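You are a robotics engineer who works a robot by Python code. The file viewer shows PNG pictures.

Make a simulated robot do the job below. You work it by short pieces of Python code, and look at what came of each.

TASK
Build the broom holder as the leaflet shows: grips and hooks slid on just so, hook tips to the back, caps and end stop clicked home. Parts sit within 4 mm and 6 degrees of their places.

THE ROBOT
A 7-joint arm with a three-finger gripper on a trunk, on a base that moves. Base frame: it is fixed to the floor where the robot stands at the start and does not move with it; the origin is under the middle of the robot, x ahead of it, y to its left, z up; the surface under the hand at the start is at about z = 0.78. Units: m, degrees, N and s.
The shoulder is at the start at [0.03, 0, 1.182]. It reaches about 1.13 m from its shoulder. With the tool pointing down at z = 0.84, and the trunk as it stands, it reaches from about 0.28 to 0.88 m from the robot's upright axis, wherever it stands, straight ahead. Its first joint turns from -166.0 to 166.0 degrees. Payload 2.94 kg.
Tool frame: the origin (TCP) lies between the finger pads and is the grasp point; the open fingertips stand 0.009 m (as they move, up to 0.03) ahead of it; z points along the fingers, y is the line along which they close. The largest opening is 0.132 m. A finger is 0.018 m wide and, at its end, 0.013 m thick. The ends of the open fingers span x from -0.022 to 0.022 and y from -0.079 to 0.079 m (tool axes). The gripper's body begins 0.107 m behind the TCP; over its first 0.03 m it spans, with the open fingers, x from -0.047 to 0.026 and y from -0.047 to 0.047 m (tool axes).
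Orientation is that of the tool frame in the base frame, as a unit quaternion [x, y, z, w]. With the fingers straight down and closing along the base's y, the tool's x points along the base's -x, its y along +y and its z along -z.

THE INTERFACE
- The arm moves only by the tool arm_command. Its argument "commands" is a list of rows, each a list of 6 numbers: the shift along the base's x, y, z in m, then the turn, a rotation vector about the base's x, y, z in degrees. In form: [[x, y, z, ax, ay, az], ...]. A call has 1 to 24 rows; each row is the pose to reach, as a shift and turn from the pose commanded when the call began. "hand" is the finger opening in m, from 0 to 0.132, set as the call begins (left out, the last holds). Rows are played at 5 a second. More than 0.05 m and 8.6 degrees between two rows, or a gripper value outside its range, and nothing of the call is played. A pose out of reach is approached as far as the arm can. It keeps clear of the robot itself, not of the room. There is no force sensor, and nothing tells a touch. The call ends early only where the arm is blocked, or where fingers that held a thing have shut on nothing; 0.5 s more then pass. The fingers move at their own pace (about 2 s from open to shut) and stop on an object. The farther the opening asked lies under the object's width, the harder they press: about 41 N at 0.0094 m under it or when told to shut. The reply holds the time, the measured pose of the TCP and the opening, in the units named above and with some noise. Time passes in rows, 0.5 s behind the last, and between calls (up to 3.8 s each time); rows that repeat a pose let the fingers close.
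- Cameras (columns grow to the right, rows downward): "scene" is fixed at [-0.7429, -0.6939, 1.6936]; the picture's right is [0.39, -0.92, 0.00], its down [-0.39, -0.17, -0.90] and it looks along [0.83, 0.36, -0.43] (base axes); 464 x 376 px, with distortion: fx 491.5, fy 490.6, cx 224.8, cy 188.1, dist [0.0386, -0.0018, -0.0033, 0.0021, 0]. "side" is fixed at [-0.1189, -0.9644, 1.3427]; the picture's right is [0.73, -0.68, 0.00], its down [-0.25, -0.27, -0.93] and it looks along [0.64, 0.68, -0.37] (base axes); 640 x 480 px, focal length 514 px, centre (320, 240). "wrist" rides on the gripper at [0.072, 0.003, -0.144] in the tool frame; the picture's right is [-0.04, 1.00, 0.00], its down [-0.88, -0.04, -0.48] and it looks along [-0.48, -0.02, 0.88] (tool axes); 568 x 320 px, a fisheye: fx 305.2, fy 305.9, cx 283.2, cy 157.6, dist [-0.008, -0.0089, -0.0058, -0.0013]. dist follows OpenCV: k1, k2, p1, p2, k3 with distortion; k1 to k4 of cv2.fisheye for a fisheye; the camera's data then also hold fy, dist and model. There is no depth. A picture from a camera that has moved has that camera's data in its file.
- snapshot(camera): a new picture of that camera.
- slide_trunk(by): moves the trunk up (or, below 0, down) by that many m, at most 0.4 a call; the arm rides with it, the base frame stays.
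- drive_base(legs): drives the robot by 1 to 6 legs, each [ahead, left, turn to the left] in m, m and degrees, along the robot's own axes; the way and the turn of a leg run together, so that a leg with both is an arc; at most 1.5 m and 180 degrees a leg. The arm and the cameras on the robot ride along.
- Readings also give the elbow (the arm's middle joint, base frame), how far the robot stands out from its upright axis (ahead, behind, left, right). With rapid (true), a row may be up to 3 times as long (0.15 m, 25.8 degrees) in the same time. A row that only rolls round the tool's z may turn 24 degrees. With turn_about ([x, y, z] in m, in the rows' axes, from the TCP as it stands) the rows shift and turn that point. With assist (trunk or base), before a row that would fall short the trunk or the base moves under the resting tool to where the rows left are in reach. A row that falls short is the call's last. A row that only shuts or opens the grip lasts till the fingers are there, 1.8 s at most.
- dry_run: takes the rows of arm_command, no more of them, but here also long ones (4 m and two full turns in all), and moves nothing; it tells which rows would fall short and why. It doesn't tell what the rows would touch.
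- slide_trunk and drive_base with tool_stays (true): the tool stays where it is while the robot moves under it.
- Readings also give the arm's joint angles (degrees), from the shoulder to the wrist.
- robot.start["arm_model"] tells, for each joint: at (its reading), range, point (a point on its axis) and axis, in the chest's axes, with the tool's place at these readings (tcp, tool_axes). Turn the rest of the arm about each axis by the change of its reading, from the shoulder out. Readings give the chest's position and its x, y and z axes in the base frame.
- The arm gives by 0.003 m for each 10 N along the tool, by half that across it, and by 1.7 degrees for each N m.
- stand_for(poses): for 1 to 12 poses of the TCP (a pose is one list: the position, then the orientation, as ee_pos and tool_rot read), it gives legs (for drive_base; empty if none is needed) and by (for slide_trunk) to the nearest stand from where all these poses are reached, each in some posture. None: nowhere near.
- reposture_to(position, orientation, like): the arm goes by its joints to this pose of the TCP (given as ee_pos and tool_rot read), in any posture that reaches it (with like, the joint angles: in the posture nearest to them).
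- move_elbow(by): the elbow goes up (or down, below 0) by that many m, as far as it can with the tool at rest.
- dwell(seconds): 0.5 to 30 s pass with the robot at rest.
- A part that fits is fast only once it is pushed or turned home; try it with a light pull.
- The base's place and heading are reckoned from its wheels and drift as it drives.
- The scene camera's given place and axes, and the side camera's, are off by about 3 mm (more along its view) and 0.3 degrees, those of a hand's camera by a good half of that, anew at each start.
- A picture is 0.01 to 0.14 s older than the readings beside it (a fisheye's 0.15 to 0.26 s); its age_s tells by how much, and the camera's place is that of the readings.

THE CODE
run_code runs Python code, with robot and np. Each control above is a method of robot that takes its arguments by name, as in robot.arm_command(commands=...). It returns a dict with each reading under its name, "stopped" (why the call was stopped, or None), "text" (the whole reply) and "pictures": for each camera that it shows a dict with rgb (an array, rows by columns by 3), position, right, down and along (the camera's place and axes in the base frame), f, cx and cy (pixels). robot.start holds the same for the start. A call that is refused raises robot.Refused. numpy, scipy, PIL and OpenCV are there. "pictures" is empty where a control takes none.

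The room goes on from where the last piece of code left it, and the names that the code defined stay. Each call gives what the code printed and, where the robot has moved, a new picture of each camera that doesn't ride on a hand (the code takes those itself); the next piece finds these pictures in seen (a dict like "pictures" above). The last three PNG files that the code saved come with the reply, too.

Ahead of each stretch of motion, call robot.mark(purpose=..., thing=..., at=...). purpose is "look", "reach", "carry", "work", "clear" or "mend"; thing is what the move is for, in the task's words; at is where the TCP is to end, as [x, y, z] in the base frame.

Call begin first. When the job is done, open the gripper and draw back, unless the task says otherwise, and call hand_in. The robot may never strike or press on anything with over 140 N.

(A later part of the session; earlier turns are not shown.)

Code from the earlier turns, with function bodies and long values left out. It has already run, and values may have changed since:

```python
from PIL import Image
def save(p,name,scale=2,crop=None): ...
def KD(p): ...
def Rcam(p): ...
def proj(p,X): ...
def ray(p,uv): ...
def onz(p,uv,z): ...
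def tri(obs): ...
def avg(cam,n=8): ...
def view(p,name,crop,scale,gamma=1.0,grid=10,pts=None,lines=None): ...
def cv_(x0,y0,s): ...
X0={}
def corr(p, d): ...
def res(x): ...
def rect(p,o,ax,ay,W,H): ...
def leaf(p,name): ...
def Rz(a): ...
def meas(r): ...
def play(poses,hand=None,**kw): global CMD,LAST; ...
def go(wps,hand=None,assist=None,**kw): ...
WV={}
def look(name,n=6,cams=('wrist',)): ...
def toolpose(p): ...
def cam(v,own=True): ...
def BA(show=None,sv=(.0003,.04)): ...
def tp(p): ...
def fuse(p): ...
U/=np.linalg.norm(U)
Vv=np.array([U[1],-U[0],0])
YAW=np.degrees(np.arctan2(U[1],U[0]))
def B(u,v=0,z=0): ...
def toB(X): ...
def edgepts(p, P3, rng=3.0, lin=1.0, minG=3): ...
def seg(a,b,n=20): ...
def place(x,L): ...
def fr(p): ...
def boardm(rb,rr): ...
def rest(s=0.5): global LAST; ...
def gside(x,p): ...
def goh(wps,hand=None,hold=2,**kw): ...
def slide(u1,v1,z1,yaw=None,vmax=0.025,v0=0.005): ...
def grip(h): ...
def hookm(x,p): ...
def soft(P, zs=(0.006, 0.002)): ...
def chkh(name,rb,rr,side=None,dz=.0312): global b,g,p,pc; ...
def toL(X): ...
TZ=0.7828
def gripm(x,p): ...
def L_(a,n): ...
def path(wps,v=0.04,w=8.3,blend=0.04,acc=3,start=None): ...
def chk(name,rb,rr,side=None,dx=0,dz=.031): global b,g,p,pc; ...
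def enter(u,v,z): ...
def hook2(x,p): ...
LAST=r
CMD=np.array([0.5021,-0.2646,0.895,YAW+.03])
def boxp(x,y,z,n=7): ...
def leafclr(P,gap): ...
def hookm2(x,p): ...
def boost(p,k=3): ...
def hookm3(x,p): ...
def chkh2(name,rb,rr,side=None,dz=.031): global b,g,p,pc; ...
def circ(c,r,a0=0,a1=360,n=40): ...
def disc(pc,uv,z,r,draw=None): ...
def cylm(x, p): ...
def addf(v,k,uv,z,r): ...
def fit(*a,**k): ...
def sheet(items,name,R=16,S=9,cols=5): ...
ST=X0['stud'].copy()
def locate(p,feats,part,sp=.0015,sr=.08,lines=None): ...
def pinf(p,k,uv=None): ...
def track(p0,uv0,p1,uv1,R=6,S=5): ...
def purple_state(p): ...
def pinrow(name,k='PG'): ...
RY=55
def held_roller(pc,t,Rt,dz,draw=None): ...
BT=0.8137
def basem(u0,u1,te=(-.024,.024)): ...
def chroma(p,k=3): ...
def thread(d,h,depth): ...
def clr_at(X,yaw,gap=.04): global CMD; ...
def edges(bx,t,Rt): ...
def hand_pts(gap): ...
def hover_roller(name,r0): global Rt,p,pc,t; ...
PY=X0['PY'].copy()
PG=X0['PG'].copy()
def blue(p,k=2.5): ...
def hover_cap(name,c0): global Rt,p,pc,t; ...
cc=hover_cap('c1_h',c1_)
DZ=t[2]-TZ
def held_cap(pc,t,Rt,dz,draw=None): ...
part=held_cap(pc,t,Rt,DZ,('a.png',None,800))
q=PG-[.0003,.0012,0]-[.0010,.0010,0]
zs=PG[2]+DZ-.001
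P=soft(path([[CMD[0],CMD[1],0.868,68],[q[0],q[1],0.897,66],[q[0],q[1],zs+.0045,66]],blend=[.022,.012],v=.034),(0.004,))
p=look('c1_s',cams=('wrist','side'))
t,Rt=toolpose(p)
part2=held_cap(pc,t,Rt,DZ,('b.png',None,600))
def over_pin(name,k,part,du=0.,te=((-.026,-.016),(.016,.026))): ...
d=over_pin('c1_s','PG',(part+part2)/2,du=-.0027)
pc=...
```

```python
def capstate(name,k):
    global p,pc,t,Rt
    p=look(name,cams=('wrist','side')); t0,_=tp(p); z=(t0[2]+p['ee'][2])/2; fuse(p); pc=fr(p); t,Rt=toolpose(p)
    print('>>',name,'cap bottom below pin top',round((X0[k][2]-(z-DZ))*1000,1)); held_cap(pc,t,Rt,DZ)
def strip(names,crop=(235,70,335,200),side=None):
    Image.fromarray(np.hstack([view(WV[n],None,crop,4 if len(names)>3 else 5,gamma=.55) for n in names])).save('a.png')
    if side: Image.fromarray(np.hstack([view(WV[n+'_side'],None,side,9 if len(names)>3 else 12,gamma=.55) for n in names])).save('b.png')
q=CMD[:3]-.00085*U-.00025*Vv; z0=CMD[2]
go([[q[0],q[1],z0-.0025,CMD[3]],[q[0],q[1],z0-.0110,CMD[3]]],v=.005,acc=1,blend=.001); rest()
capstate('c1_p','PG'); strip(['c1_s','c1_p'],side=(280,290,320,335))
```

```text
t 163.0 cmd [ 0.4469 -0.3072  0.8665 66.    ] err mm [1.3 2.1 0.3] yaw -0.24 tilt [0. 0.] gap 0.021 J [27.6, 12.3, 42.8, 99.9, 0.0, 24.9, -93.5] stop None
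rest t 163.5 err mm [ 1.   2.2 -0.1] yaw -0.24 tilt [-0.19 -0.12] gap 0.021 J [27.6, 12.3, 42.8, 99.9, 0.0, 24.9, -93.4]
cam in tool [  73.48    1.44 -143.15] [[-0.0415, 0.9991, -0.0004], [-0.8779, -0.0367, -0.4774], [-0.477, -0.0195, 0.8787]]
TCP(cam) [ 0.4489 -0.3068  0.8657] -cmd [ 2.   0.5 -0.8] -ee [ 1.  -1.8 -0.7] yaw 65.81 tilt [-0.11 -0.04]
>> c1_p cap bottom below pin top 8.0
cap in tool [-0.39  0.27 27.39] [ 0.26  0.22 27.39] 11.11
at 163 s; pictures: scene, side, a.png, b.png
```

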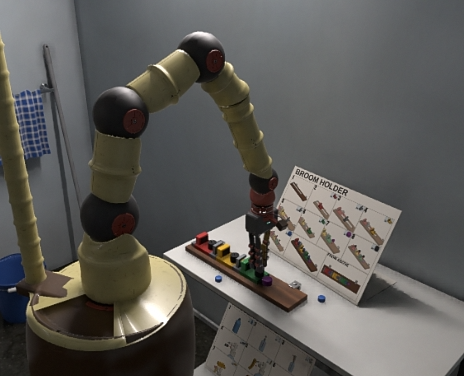

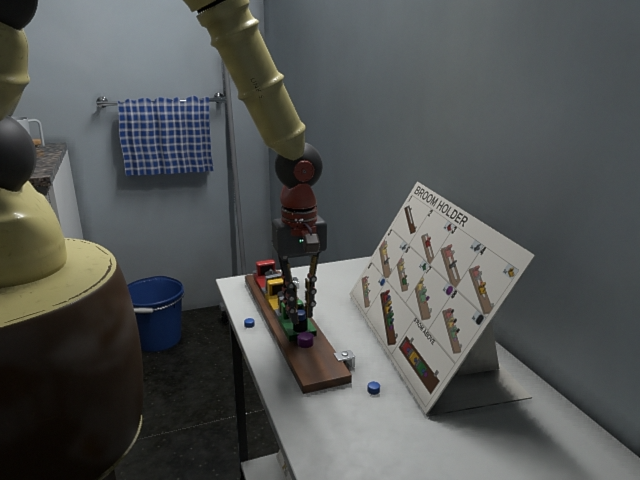

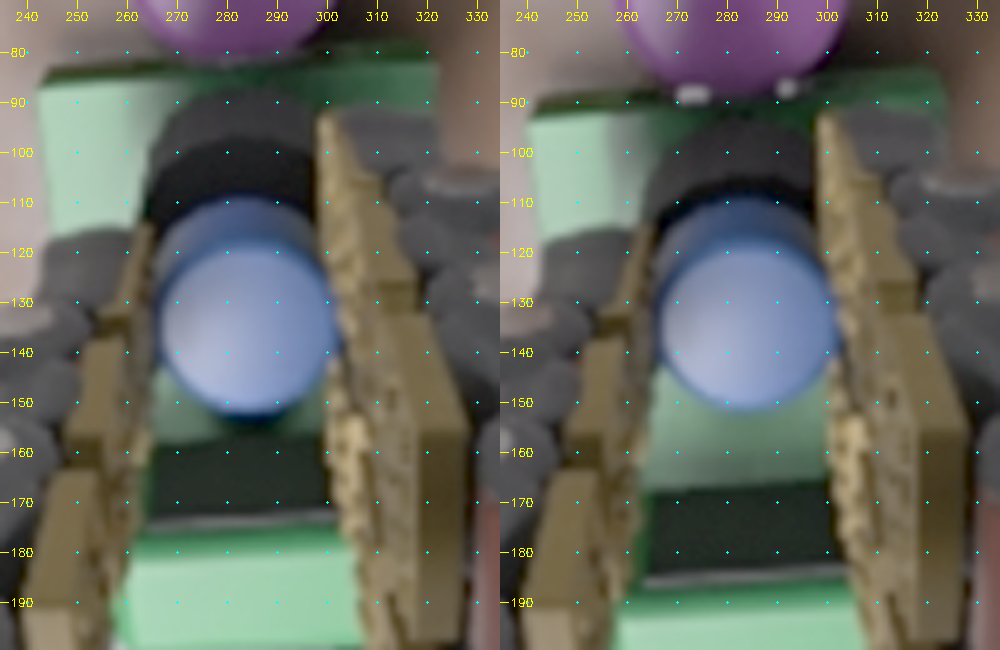

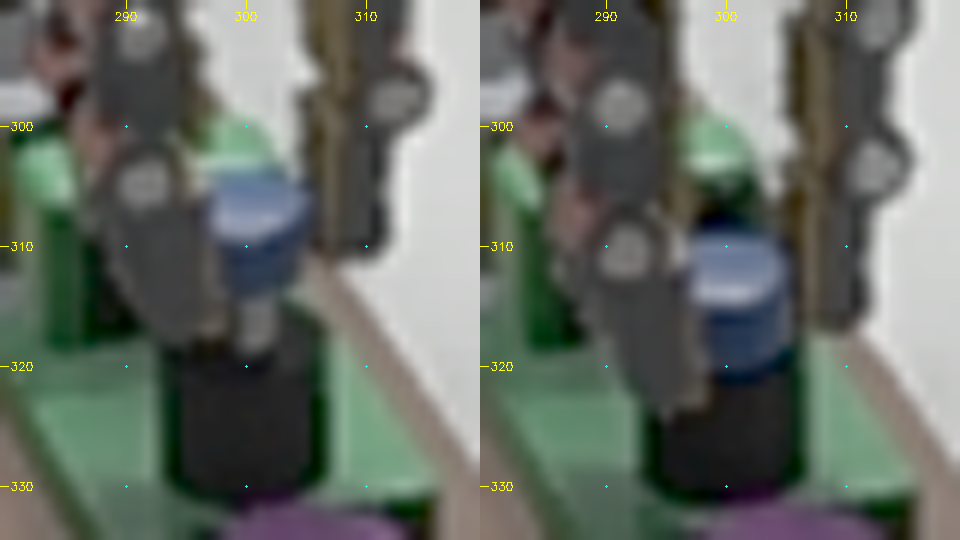

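```python
robot.mark(purpose='work',thing='first cap, pressed home',at=[CMD[0],CMD[1],0.865])
q=CMD[:3]+.0018*U
go([[q[0],q[1],CMD[2]-.0005,CMD[3]],[q[0],q[1],0.8560,CMD[3]]],v=.004,acc=1,blend=.001); rest(); capstate('c1_p2','PG')
zr=(LAST['ee_pos'][2]+toolpose(p['raw'])[0][2])/2; print(zr)
go([CMD[0],CMD[1],zr+.0028,CMD[3]],v=.006,acc=1); rest(); capstate('c1_p3','PG')
strip(['c1_p','c1_p2','c1_p3'],crop=(235,70,335,240),side=(280,290,320,335))
```

```text
t 164.4 cmd [ 0.4476 -0.3055  0.856  66.    ] err mm [ 1.3  0.7 10. ] yaw -0.24 tilt [-0.03 -0.16] gap 0.021 J [27.4, 12.9, 42.7, 99.3, -0.2, 25.0, -93.1] stop None
rest t 164.9 err mm [ 1.4  0.7 10. ] yaw -0.08 tilt [-0.03 -0.16] gap 0.021 J [27.3, 12.9, 42.7, 99.3, -0.3, 25.0, -92.9]
cam in tool [  72.13    0.61 -144.4 ] [[-0.0433, 0.9991, 0.0008], [-0.8783, -0.0377, -0.4766], [-0.4761, -0.0213, 0.8791]]
TCP(cam) [ 0.4515 -0.3059  0.8665] -cmd [ 3.9 -0.4 10.5] -ee [ 2.5 -1.1  0.5] yaw 65.87 tilt [ 0.09 -0.15]
>> c1_p2 cap bottom below pin top 7.8
cap in tool [-0.43  0.29 27.39] [ 0.64  0.11 27.39] 10.73
0.8662389574854394
t 166.1 cmd [ 0.4476 -0.3055  0.869  66.    ] err mm [1.4 1.6 1.8] yaw -0.08 tilt [ 0.06 -0.1 ] gap 0.021 J [27.4, 11.9, 42.7, 100.2, 0.0, 25.1, -93.3] stop None
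rest t 166.6 err mm [1.5 1.4 1.4] yaw -0.08 tilt [ 0.06 -0.1 ] gap 0.021 J [27.4, 11.9, 42.7, 100.1, 0.0, 25.1, -93.3]
cam in tool [  72.62    2.1  -143.12] [[-0.0462, 0.9989, -0.0026], [-0.8778, -0.0418, -0.4773], [-0.4768, -0.0198, 0.8788]]
TCP(cam) [ 0.4498 -0.3048  0.8697] -cmd [2.3 0.7 0.6] -ee [ 0.7 -0.7 -0.7] yaw 65.7 tilt [0.03 0.03]
>> c1_p3 cap bottom below pin top 4.0
cap in tool [-0.47  0.29 27.39] [ 0.38  0.05 27.39] 10.94
at 167 s; pictures: scene, side, a.png, b.png
```

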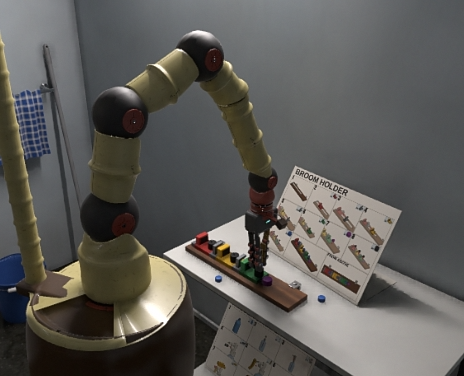

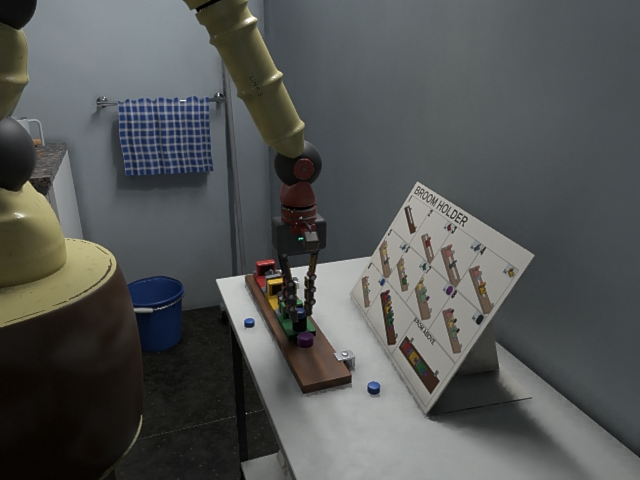

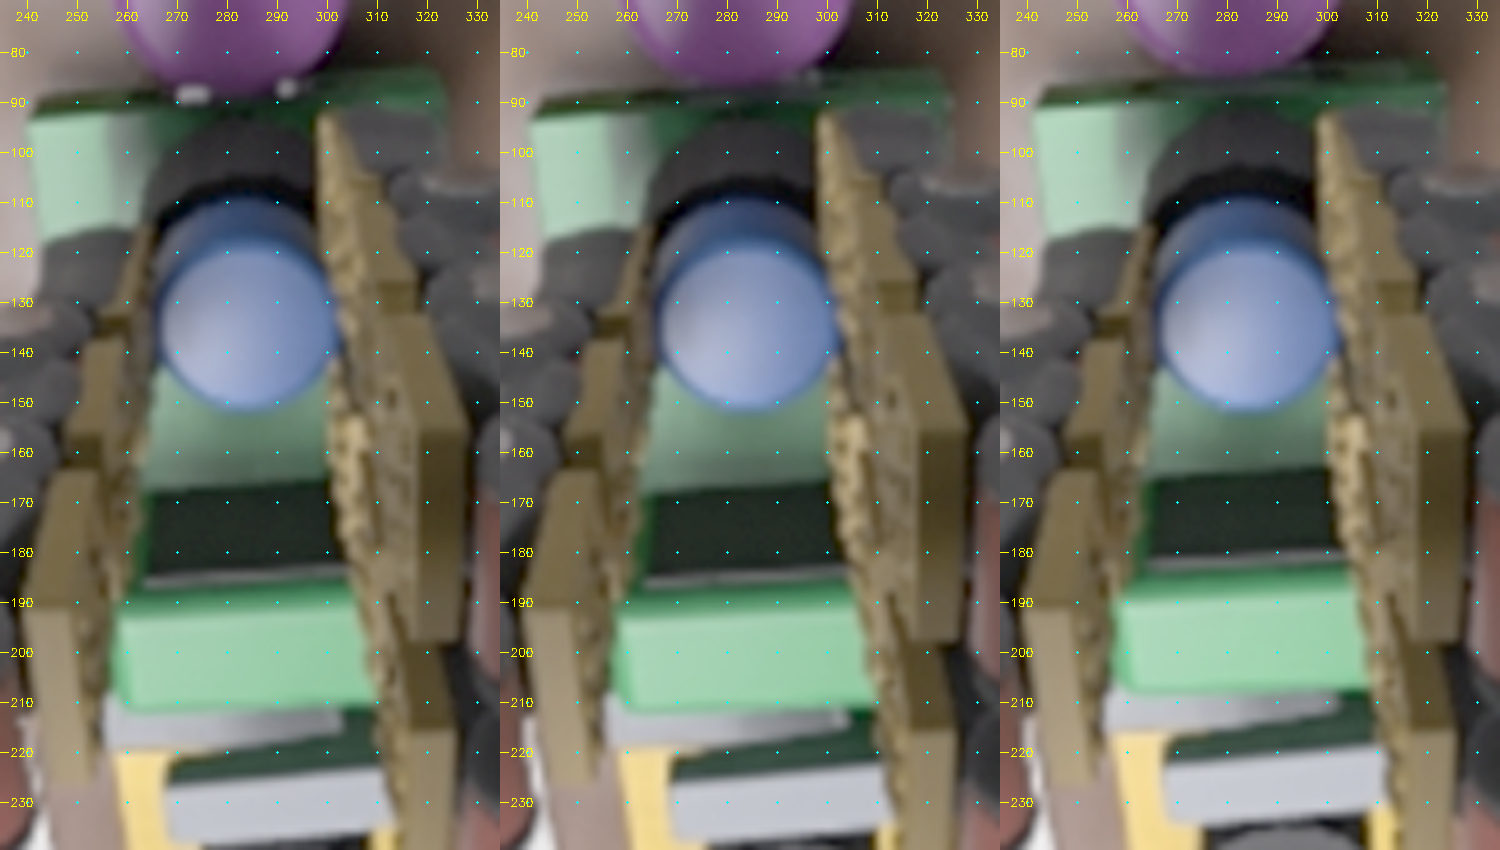

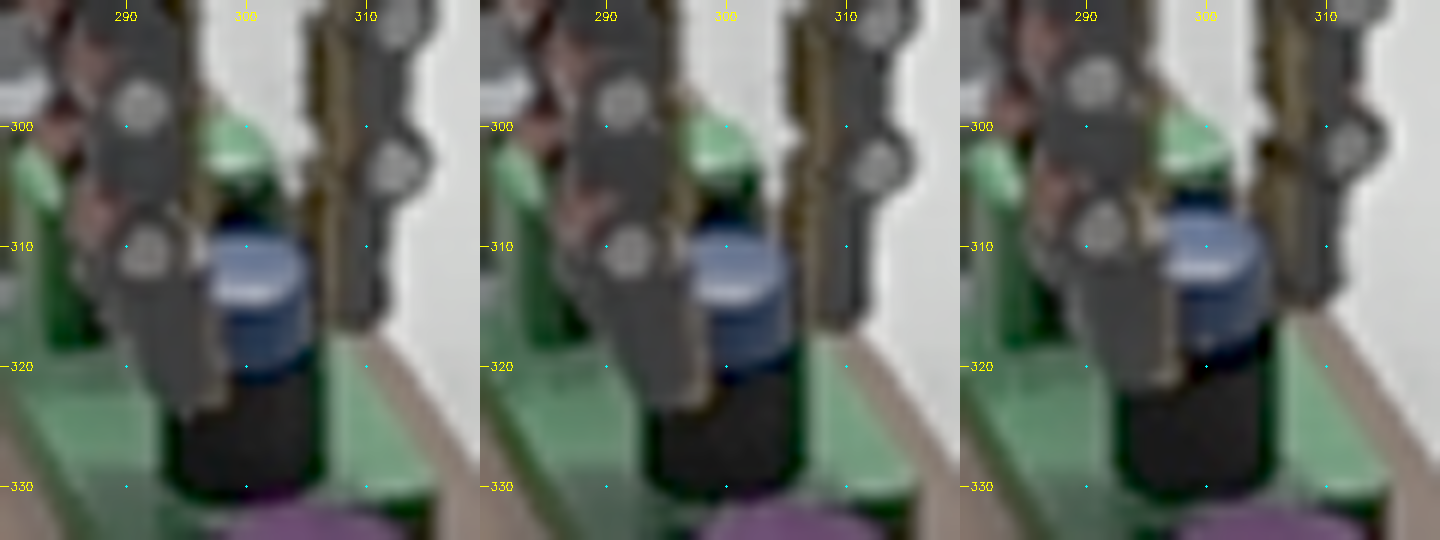

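```python
robot.mark(purpose='mend',thing='first cap, lifted clear and pressed home again',at=[CMD[0],CMD[1],0.865])
q=CMD[:3]-.0009*U
go([q[0],q[1],0.8790,CMD[3]],v=.006,acc=1); rest()
p=look('c1_s2',cams=('wrist','side')); tp(p); fuse(p); pc=fr(p); t,Rt=toolpose(p)
part2=held_cap(pc,t,Rt,DZ)
d=over_pin('c1_s2','PG',(part+part2)/2,du=-.002); print(d)
x=fit([pc],lambda y,p:[circ([y[0],y[1],.8175],y[2],-30,170,40)],[ST[0],ST[1],.0147]); print('end stop centre',(toB([x[0],x[1],.8])*1000).round(2),x[2])
def rowedge(n,r0,r1,c0=272,c1=296):
    a=WV[n]['rgbf'][:,c0:c1].mean((1,2)); g=np.abs(np.gradient(a))[r0:r1]; i=g.argmax(); w=g[max(i-2,0):i+3]; return round(float(r0+(np.arange(max(i-2,0),i+3)[:len(w)]*w).sum()/w.sum()),2)
for n in ['c1_s','c1_p','c1_p2','c1_p3','c1_s2']: print(n,'jaw edge row',rowedge(n,172 if '_s' in n else 184,198))
```

```text
t 167.7 cmd [ 0.4472 -0.3064  0.879  66.    ] err mm [2.1 0.5 0.1] yaw -0.08 tilt [ 0.06 -0.1 ] gap 0.021 J [27.4, 11.2, 42.1, 100.4, 0.0, 26.2, -93.3] stop None
rest t 168.2 err mm [2.1 0.6 0.1] yaw -0.08 tilt [ 0.06 -0.1 ] gap 0.021 J [27.4, 11.2, 42.1, 100.4, 0.0, 26.2, -93.3]
cam in tool [  71.2     1.63 -144.13] [[-0.0419, 0.9991, -0.0023], [-0.879, -0.0379, -0.4754], [-0.4751, -0.0178, 0.8798]]
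TCP(cam) [ 0.4507 -0.3056  0.8792] -cmd [3.4 0.8 0.2] -ee [1.4 0.2 0.1] yaw 65.95 tilt [-0.01 -0.08]
cap in tool [-0.65  0.32 27.39] [ 0.18  0.19 27.39] 11.16
width 55.17 chroma shift [-0.3] pin by edges - map (u,v) [-0.95 -0.25] part-pin u,v,z [-0.21  1.02  5.39]
roller - pin [ 0.62 -0.3 ]
[-0.00085121  0.00059266 -0.        ]
end stop centre [[117.88  -0.83   1.14]] 0.013704490081705966
c1_s jaw edge row 180.59
c1_p jaw edge row 191.75
c1_p2 jaw edge row 191.87
c1_p3 jaw edge row 188.56
c1_s2 jaw edge row 180.87
at 168 s; pictures: scene, side, a.png
```

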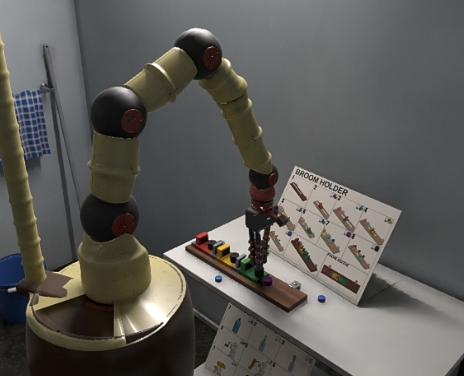

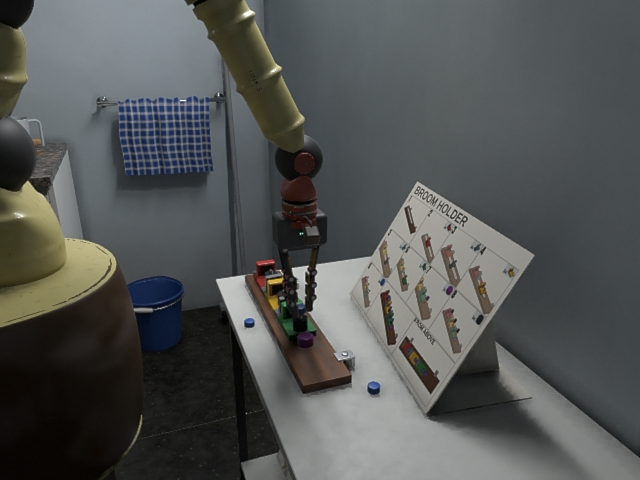

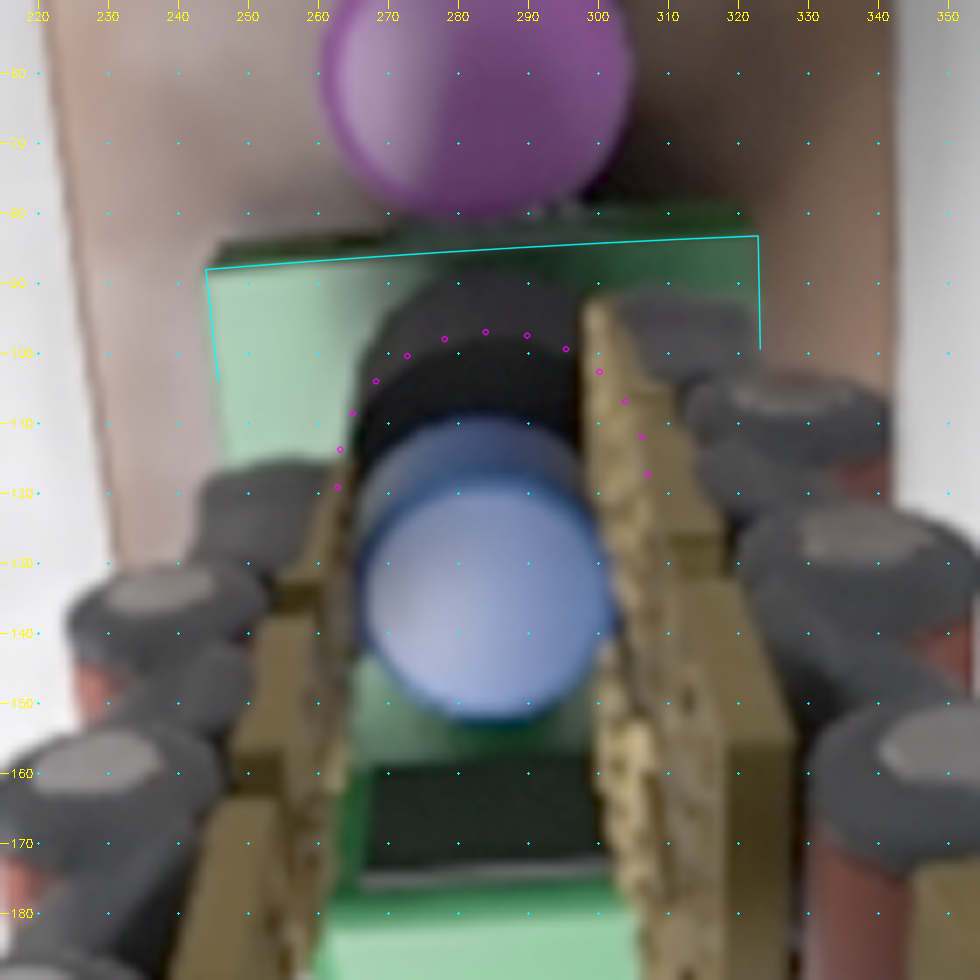

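```python
q=CMD[:3]+.0003*U-.0010*Vv
go([[q[0],q[1],0.8755,CMD[3]],[q[0],q[1],0.8528,CMD[3]]],v=.005,acc=1,blend=.001); rest(); capstate('c1_p4','PG')
print('jaw edge row',rowedge('c1_p4',184,198))
strip(['c1_p2','c1_p4'],crop=(235,70,335,240),side=(280,290,320,335))
```

```text
t 170.1 cmd [ 0.4464 -0.3057  0.8528 66.    ] err mm [ 1.1  0.7 12. ] yaw -0.08 tilt [0. 0.] gap 0.0201 J [27.4, 13.1, 42.8, 99.2, -0.2, 24.9, -93.0] stop None
rest t 170.6 err mm [ 1.3  0.7 11.9] yaw -0.08 tilt [ 0.06 -0.1 ] gap 0.0201 J [27.4, 13.1, 42.8, 99.2, -0.2, 24.9, -93.1]
cam in tool [  71.16    1.54 -143.43] [[-0.0445, 0.999, -0.0023], [-0.8789, -0.0403, -0.4753], [-0.4749, -0.0191, 0.8798]]
TCP(cam) [ 0.4493 -0.3049  0.8641] -cmd [ 2.9  0.8 11.3] -ee [ 1.6  0.1 -0.6] yaw 65.8 tilt [-0.01 -0.09]
>> c1_p4 cap bottom below pin top 9.6
cap in tool [-1.3   0.29 27.39] [-0.21  0.13 27.39] 10.94
jaw edge row 193.58
at 171 s; pictures: scene, side, a.png, b.png
```

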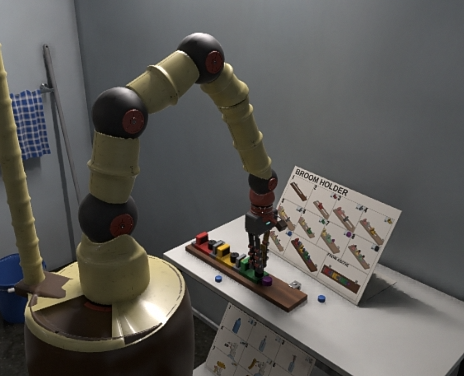

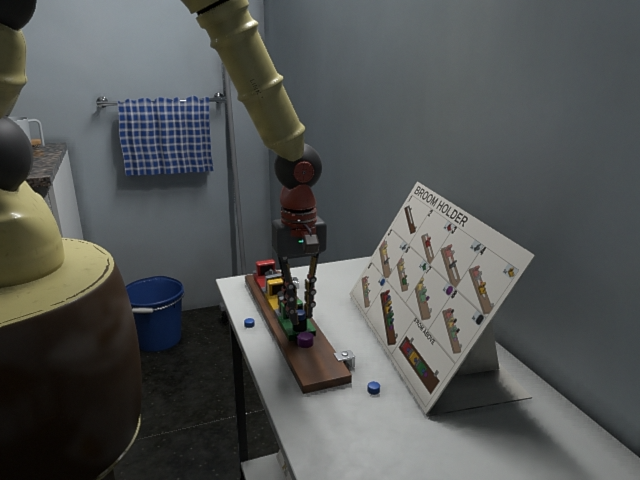

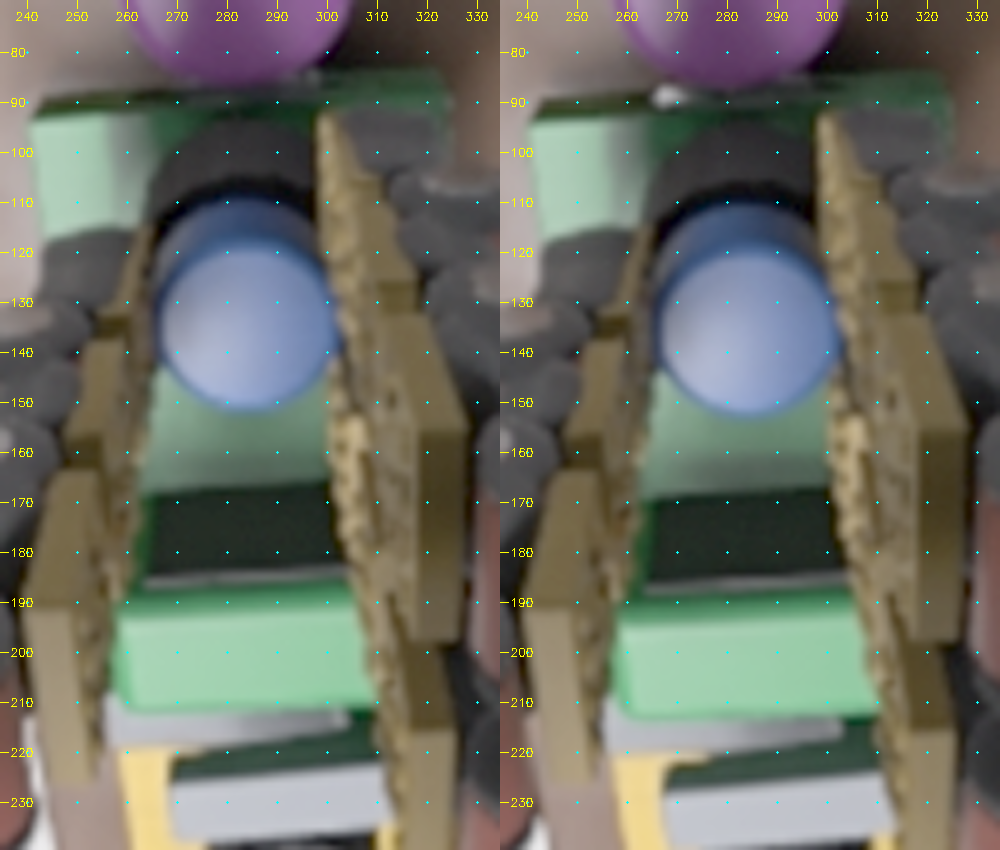

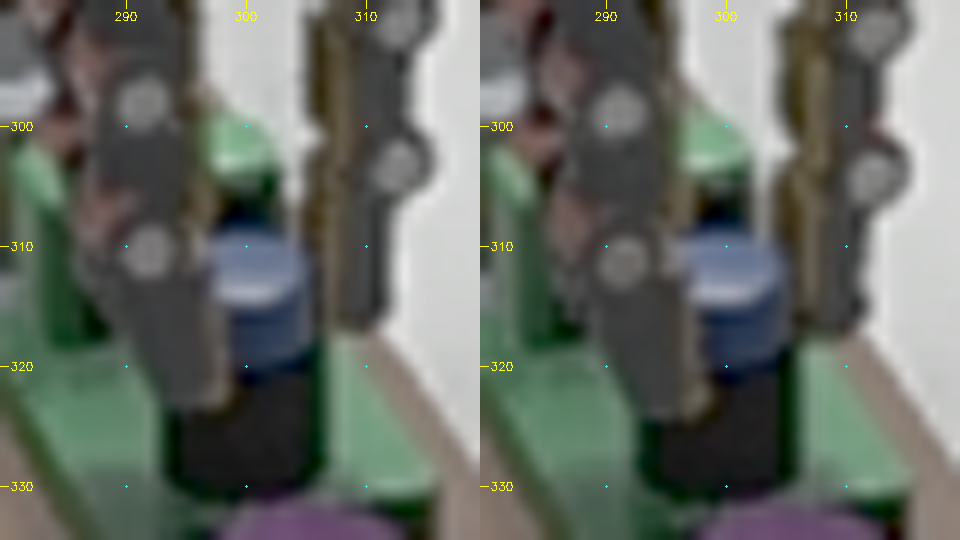

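```python
def ease_to(z):
    z0=CMD[2]; play([[CMD[0],CMD[1],z0+(z-z0)*s,CMD[3]] for s in (.35,.7,.9,1.0)]); rest()
robot.mark(purpose='work',thing='first cap, tried with a light pull',at=[CMD[0],CMD[1],0.865])
ease_to(0.8652); capstate('c1_p5','PG')
print('jaw edge row',rowedge('c1_p5',184,198),[ (n,rowedge(n,147,157,280,288),rowedge(n,220,230,275,295)) for n in ['c1_p','c1_p2','c1_p3','c1_p4','c1_p5']])
strip(['c1_p4','c1_p5'],crop=(235,70,335,240),side=(280,290,320,335))
```

```text
t 171.7 cmd [ 0.4464 -0.3057  0.8652 66.    ] err mm [ 0.9 -0.4  0.3] yaw -0.08 tilt [ 0.19 -0.29] gap 0.0201 J [27.5, 12.1, 43.0, 100.2, 0.0, 24.2, -93.4] stop None
rest t 172.2 err mm [ 0.8 -0.4  0.3] yaw -0.08 tilt [ 0.19 -0.29] gap 0.0201 J [27.6, 12.1, 43.0, 100.3, 0.0, 24.1, -93.4]
cam in tool [  72.16    1.85 -143.58] [[-0.0435, 0.9991, 0.0004], [-0.8778, -0.038, -0.4776], [-0.4771, -0.0212, 0.8786]]
TCP(cam) [ 0.4486 -0.3066  0.8652] -cmd [ 2.2 -0.9  0. ] -ee [ 1.4 -0.5 -0.3] yaw 65.86 tilt [ 0.32 -0.21]
>> c1_p5 cap bottom below pin top 8.7
cap in tool [-1.3   0.31 27.39] [-0.07  0.19 27.39] 10.85
jaw edge row 193.53 [('c1_p', 150.83, 225.81), ('c1_p2', 150.86, 225.12), ('c1_p3', 150.97, 221.41), ('c1_p4', 151.86, 226.91), ('c1_p5', 151.9, 226.85)]
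at 172 s; pictures: scene, side, a.png, b.png
```

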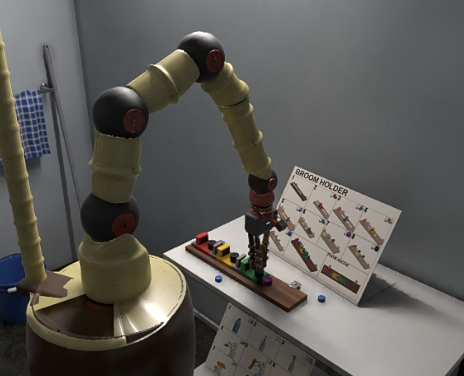

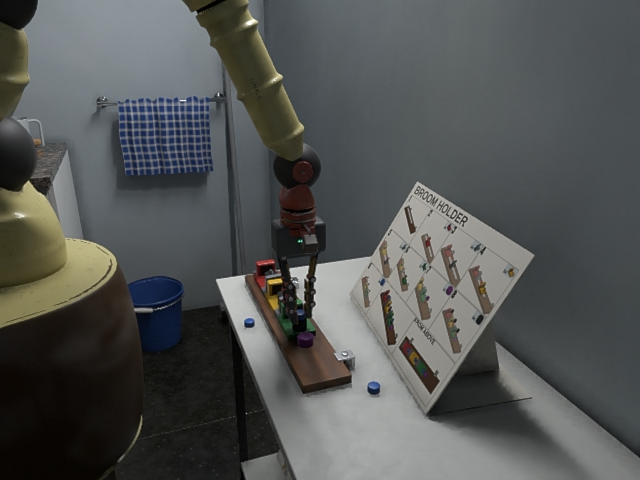

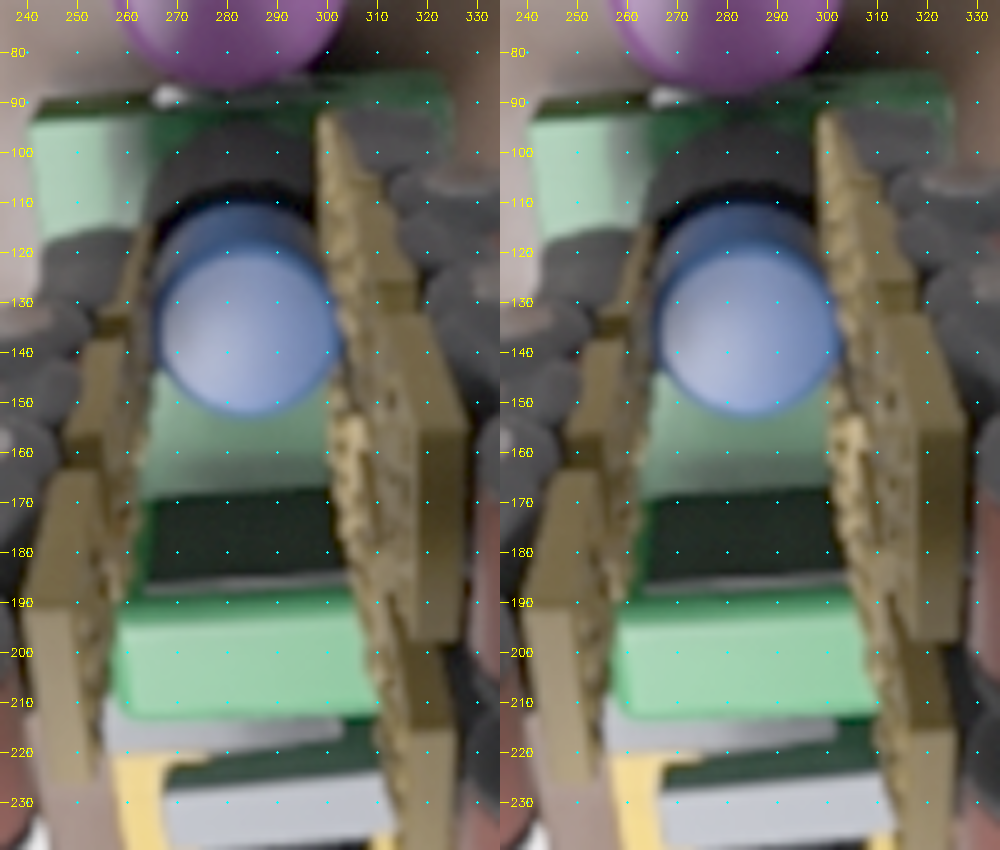

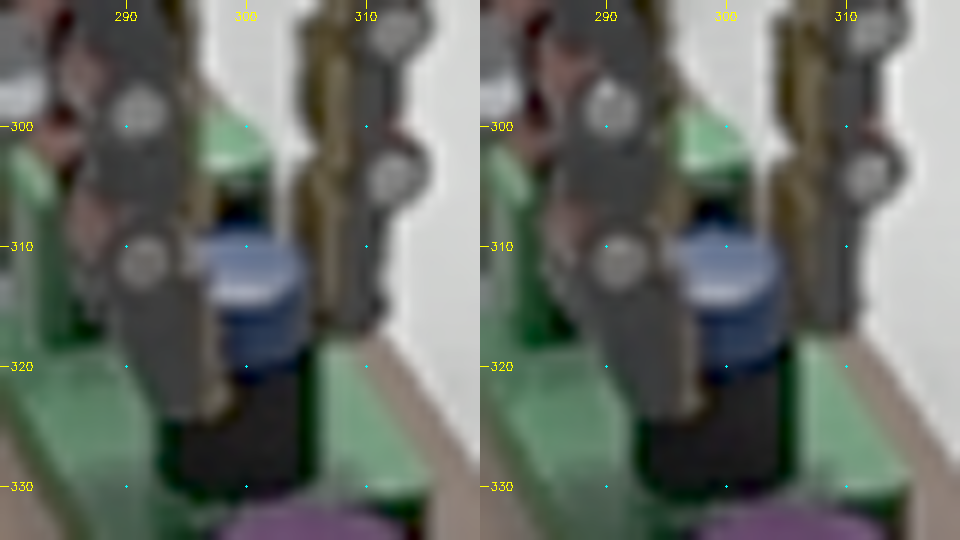

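```python
play([CMD+[0,0,.0007,0]]); rest(); capstate('c1_p6','PG')
print([ (n,rowedge(n,184,198),rowedge(n,147,157,280,288),rowedge(n,220,230,275,295)) for n in ['c1_p4','c1_p5','c1_p6']])
```

```text
t 172.5 cmd [ 0.4464 -0.3057  0.8659 66.    ] err mm [ 0.9 -0.4 -0.4] yaw -0.08 tilt [ 0.22 -0.13] gap 0.0201 J [27.6, 12.1, 43.0, 100.3, 0.1, 24.2, -93.5] stop None
rest t 173.0 err mm [ 0.9 -0.5 -0.3] yaw -0.08 tilt [ 0.22 -0.13] gap 0.0201 J [27.6, 12.1, 43.0, 100.2, 0.2, 24.2, -93.6]
cam in tool [  71.81    1.8  -143.67] [[-0.0433, 0.9991, -0.0001], [-0.8787, -0.0382, -0.4758], [-0.4754, -0.0205, 0.8796]]
TCP(cam) [ 0.4487 -0.3066  0.8653] -cmd [ 2.2 -0.9 -0.6] -ee [ 1.4 -0.4 -0.3] yaw 65.87 tilt [ 0.27 -0.15]
>> c1_p6 cap bottom below pin top 8.6
cap in tool [-1.31  0.3  27.39] [-0.06  0.12 27.39] 10.83
[('c1_p4', 193.58, 151.86, 226.91), ('c1_p5', 193.53, 151.9, 226.85), ('c1_p6', 193.51, 151.89, 226.82)]
at 173 s; pictures: scene, side
```

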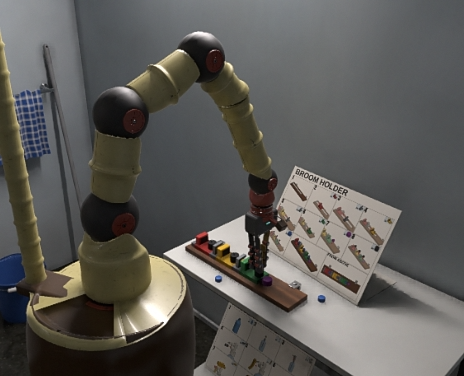

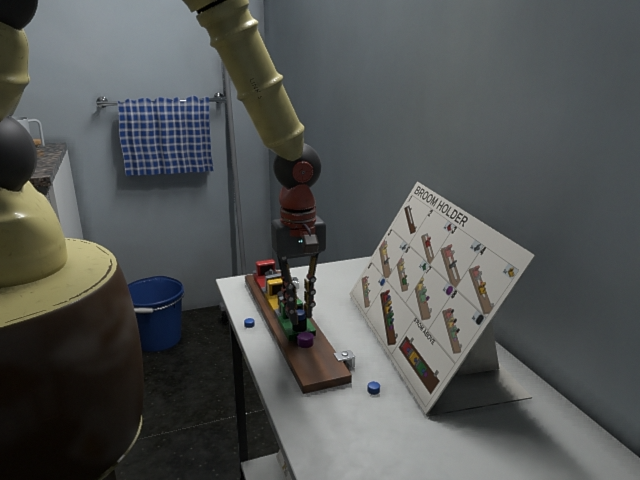

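```python
robot.mark(purpose='clear',thing='first cap',at=[CMD[0],CMD[1],0.89])
grip(0.033); rest()
p=look('c1_r',cams=('wrist','side')); tp(p); fuse(p)
def rows(n): return (n,rowedge(n,184,198),rowedge(n,147,157,280,288),rowedge(n,220,230,275,295),rowedge(n,90,97,244,254))
for n in ['c1_p4','c1_p6','c1_r']: print(rows(n))
strip(['c1_p6','c1_r'],crop=(235,70,335,240),side=(280,290,320,335))
```

```text
t 174.0 cmd [ 0.4464 -0.3057  0.8659 66.    ] err mm [1.5 1.  1.3] yaw -0.08 tilt [ 0.22 -0.13] gap 0.0327 J [27.5, 12.2, 42.9, 100.1, 0.1, 24.6, -93.5] stop None
rest t 174.5 err mm [1.5 1.  1.2] yaw -0.08 tilt [ 0.22 -0.13] gap 0.0327 J [27.5, 12.2, 42.9, 100.1, 0.1, 24.6, -93.5]
cam in tool [  73.02    1.81 -144.07] [[-0.0427, 0.9991, -0.0036], [-0.8786, -0.0393, -0.476], [-0.4757, -0.0172, 0.8795]]
TCP(cam) [ 0.4483 -0.3059  0.8672] -cmd [ 1.9 -0.2  1.3] -ee [ 0.4 -1.2  0.1] yaw 65.9 tilt [ 0.1  -0.05]
('c1_p4', 193.58, 151.86, 226.91, 93.88)
('c1_p6', 193.51, 151.89, 226.82, 93.77)
('c1_r', 190.79, 149.23, 225.06, 92.24)
at 175 s; pictures: scene, side, a.png, b.png
```

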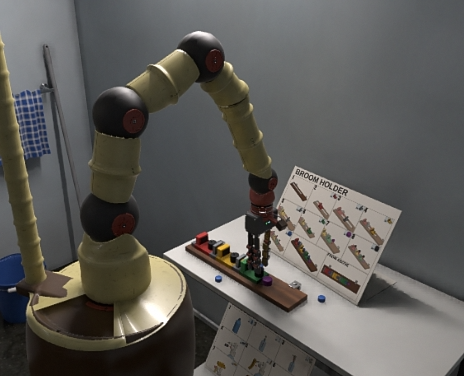

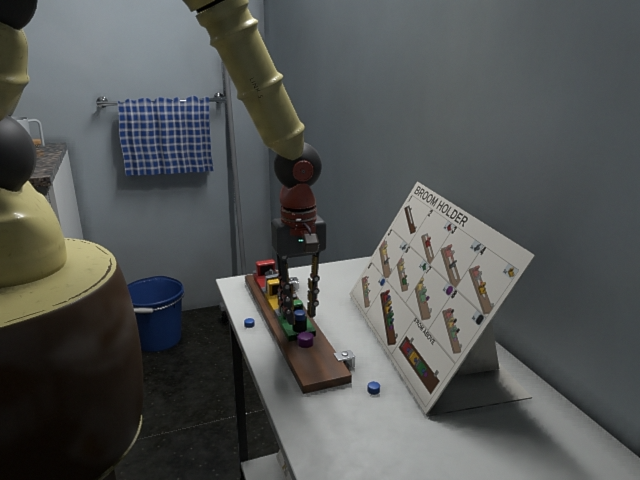

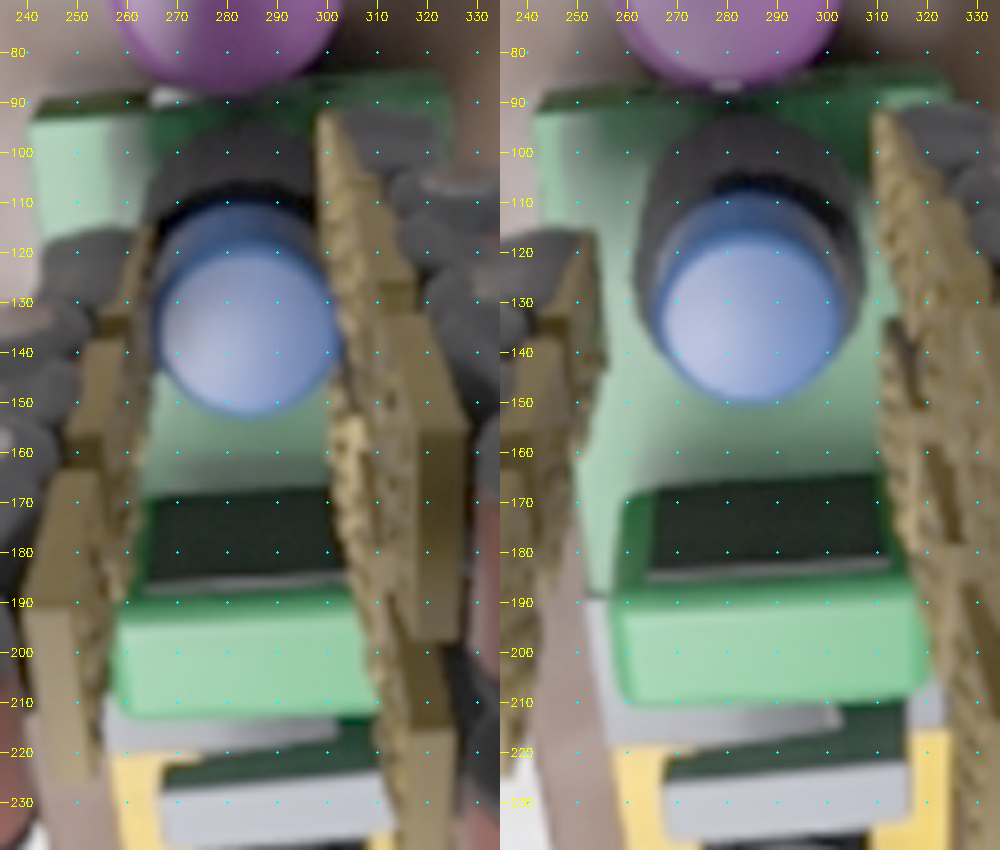

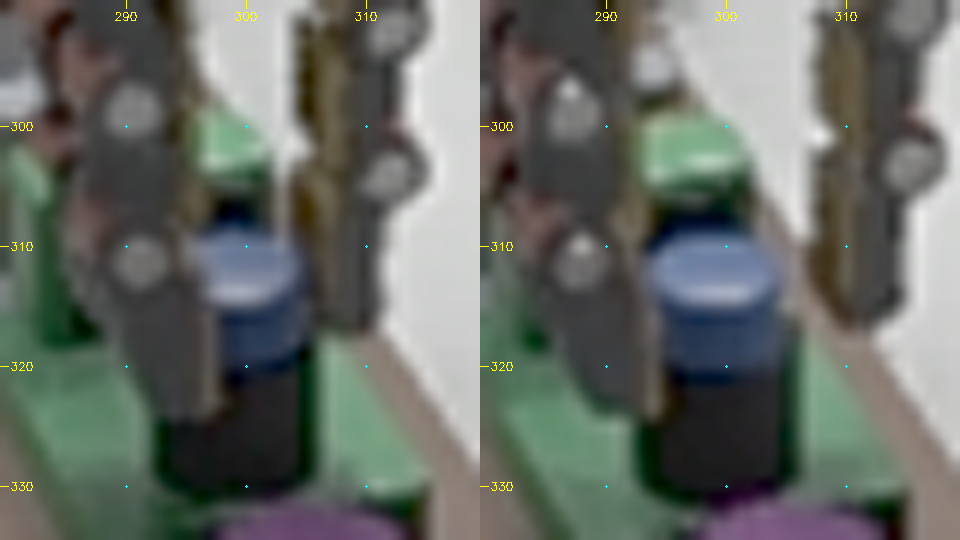

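```python
c2_=fit([fr(WV['c1_h'])],cylm,[0.4425,-0.5020,TZ,.0109,.011],free=[0,1])[:3]; print(c2_)
robot.mark(purpose='reach',thing='second cap',at=[c2_[0],c2_[1],0.809])
P=path([[CMD[0],CMD[1],0.893,CMD[3]],[c2_[0]-.0008,c2_[1]-.0005,0.848,65]],blend=[.012]); c=leafclr(P,.033); print(len(P),c,np.c_[toB(P[:,:3]).round(3)]); assert c.min()>15
play(P); rest()
cc=hover_cap('c2_h',c2_)
```

```text
[ 0.4433434  -0.50183238  0.7828    ]
8 [127. 131. 115.  95.  76.  56.  43.  37.] [[ 0.15  -0.001  0.076]
 [ 0.142  0.002  0.092]
 [ 0.107  0.016  0.084]
 [ 0.072  0.03   0.075]
 [ 0.038  0.044  0.066]
 [ 0.003  0.058  0.058]
 [-0.021  0.068  0.052]
 [-0.032  0.072  0.049]]
t 176.7 cmd [ 0.4425 -0.5023  0.848  65.    ] err mm [4.4 1.7 1.2] yaw 0.41 tilt [0.25 0.03] gap 0.0327 J [44.9, 26.6, 37.1, 83.0, 0.5, 32.9, -110.7] stop None
rest t 177.2 err mm [3.9 1.4 1.3] yaw -0.0 tilt [0.1  0.06] gap 0.0327 J [44.9, 26.7, 37.1, 83.0, 0.4, 32.9, -110.2]
cam in tool [  72.92    2.69 -143.33] [[-0.0447, 0.999, 0.001], [-0.8781, -0.0388, -0.4769], [-0.4764, -0.0222, 0.8789]]
TCP(cam) [ 0.4468 -0.5019  0.8487] -cmd [4.3 0.4 0.7] -ee [ 0.4 -1.  -0.6] yaw 64.87 tilt [0.24 0.08]
[ 0.4415232 -0.502168   0.7828     0.0109043  0.011    ] [ 2.43  3.21 66.11] track [2.71 0.92 0.92]
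at 177 s; pictures: scene, side, a.png, w.png
```

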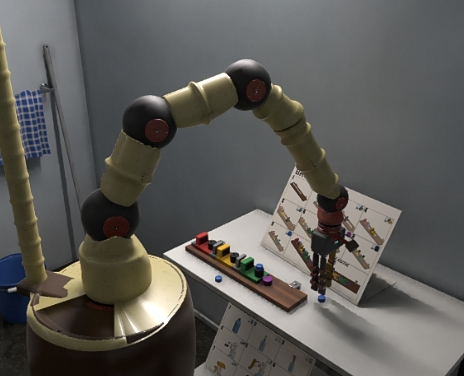

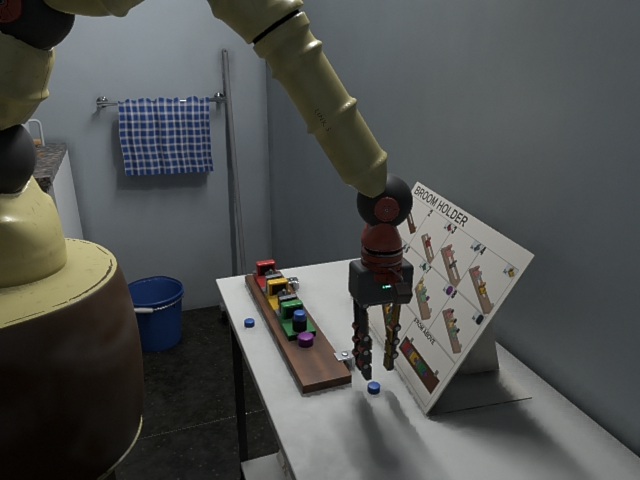

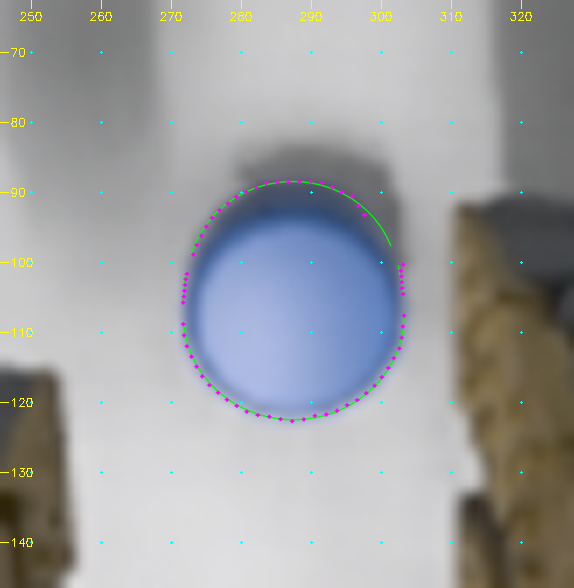

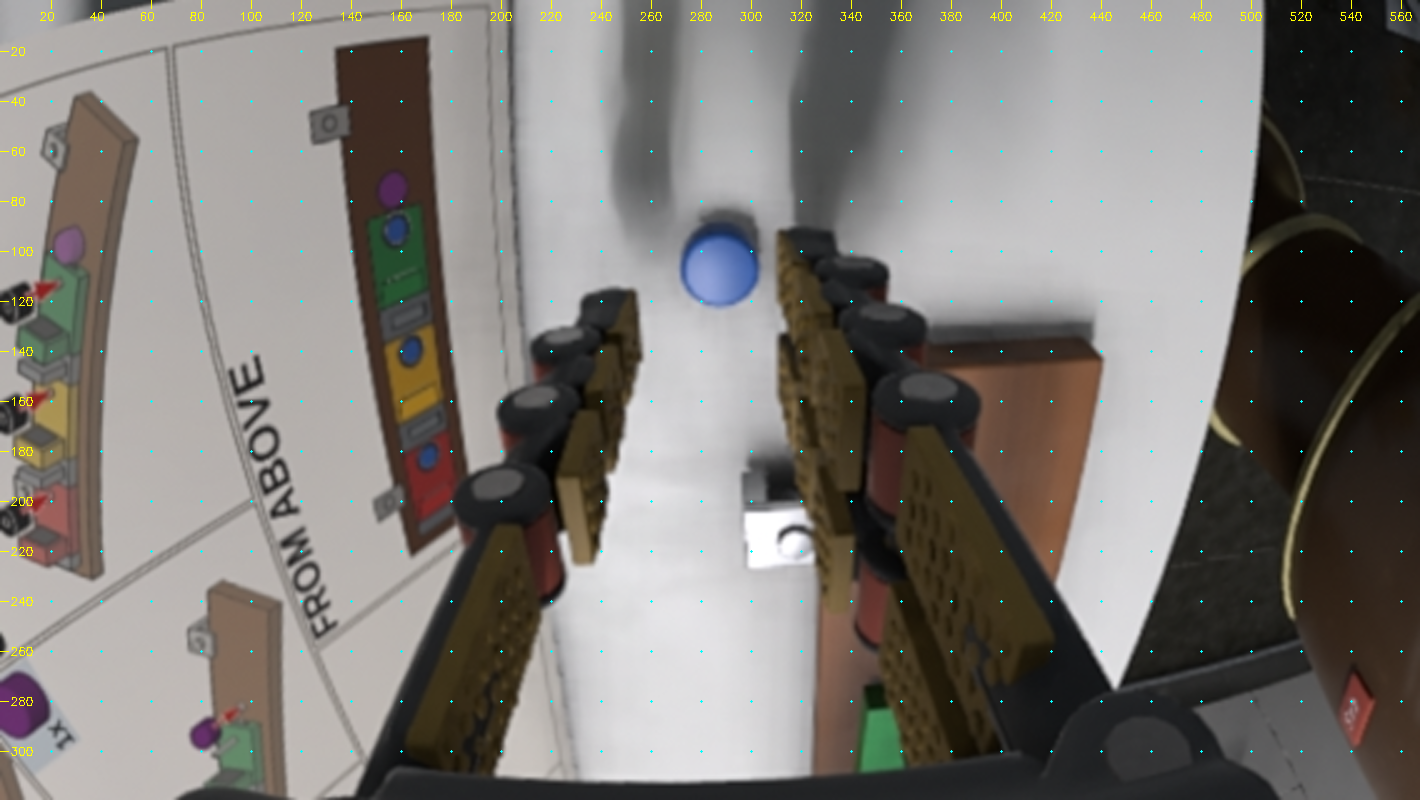

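```python
q=cc-[.0018,.0007,0]
go([[q[0],q[1],0.830,65],[q[0],q[1],0.8088,65]],v=.02)
r=grip(0.012); assert .019<r['finger_gap']<.0235
p=look('c2_g',n=1); tp(p); fuse(p); DZ=toolpose(p)[0][2]-TZ; print(DZ)
q=PY-[.0012,.0012,0]
robot.mark(purpose='carry',thing='second cap',at=[q[0],q[1],0.865])
zs=PY[2]+DZ-.001
P=soft(path([[CMD[0],CMD[1],0.875,65],[*B(.10,.04)[:2],0.898,60],[q[0],q[1],0.896,RY],[q[0],q[1],zs+.005,RY]],blend=[.025,.05,.012],v=.036),(0.004,)); print(len(P),np.c_[toB(P[:,:3]).round(3)],leafclr(P,.022).min())
play(P); rest()
p=look('c2_s',cams=('wrist','side')); tp(p); fuse(p); pc=fr(p); t,Rt=toolpose(p)
part=held_cap(pc,t,Rt,DZ,('b.png',None,600))
d=over_pin('c2_s','PY',part); print(d)
```

```text
t 178.6 cmd [ 0.4397 -0.5029  0.8088 65.    ] err mm [1.6 1.3 1.1] yaw -0.0 tilt [0.1  0.06] gap 0.0327 J [45.3, 30.0, 38.5, 81.6, 0.4, 29.5, -110.5] stop None
t 179.5 cmd [ 0.4397 -0.5029  0.8088 65.    ] err mm [2.1 1.3 1.2] yaw -0.0 tilt [0.04 0.16] gap 0.0208 J [45.2, 30.0, 38.5, 81.6, 0.4, 29.7, -110.5] stop None
cam in tool [  71.34    2.49 -143.6 ] [[-0.0448, 0.999, 0.0004], [-0.8782, -0.0392, -0.4767], [-0.4762, -0.0217, 0.8791]]
TCP(cam) [ 0.443  -0.5013  0.8097] -cmd [3.2 1.6 0.9] -ee [ 1.2  0.3 -0.3] yaw 64.86 tilt [0.14 0.18]
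0.026937618208154213
15 [[-0.034  0.07   0.018]
 [-0.034  0.07   0.034]
 [-0.033  0.07   0.058]
 [-0.017  0.066  0.078]
 [ 0.015  0.059  0.085]
 [ 0.047  0.052  0.09 ]
 [ 0.08   0.044  0.095]
 [ 0.112  0.037  0.098]
 [ 0.145  0.028  0.099]
 [ 0.178  0.02   0.098]
 [ 0.211  0.011  0.098]
 [ 0.244  0.002  0.097]
 [ 0.256 -0.001  0.087]
 [ 0.256 -0.001  0.083]
 [ 0.256 -0.001  0.079]] 30.0
t 183.1 cmd [ 0.4878 -0.208   0.8775 55.    ] err mm [ 1.4  0.9 -0.4] yaw 0.28 tilt [0. 0.] gap 0.0208 J [14.6, 11.5, 42.3, 100.0, 0.2, 26.0, -70.1] stop None
rest t 183.6 err mm [ 1.5  0.8 -0.5] yaw 0.28 tilt [0. 0.] gap 0.0208 J [14.6, 11.5, 42.3, 100.0, 0.2, 26.0, -70.1]
cam in tool [  73.43    1.68 -143.5 ] [[-0.041, 0.9992, -0.0016], [-0.8782, -0.0368, -0.4769], [-0.4766, -0.0182, 0.8789]]
TCP(cam) [ 0.4896 -0.2089  0.8766] -cmd [ 1.8 -0.9 -0.9] -ee [ 0.3 -1.7 -0.4] yaw 55.36 tilt [0.03 0.08]
cap in tool [ 0.88  0.63 26.94] [ 0.84  0.22 26.94] 10.91
width 56.12 chroma shift [-0.28] pin by edges - map (u,v) [-0.78  0.01] part-pin u,v,z [-0.68  0.06  3.92]
roller - pin [0.1  0.12]
[ 0.00021518  0.00065212 -0.        ]
at 184 s; pictures: scene, side, b.png, a.png
```

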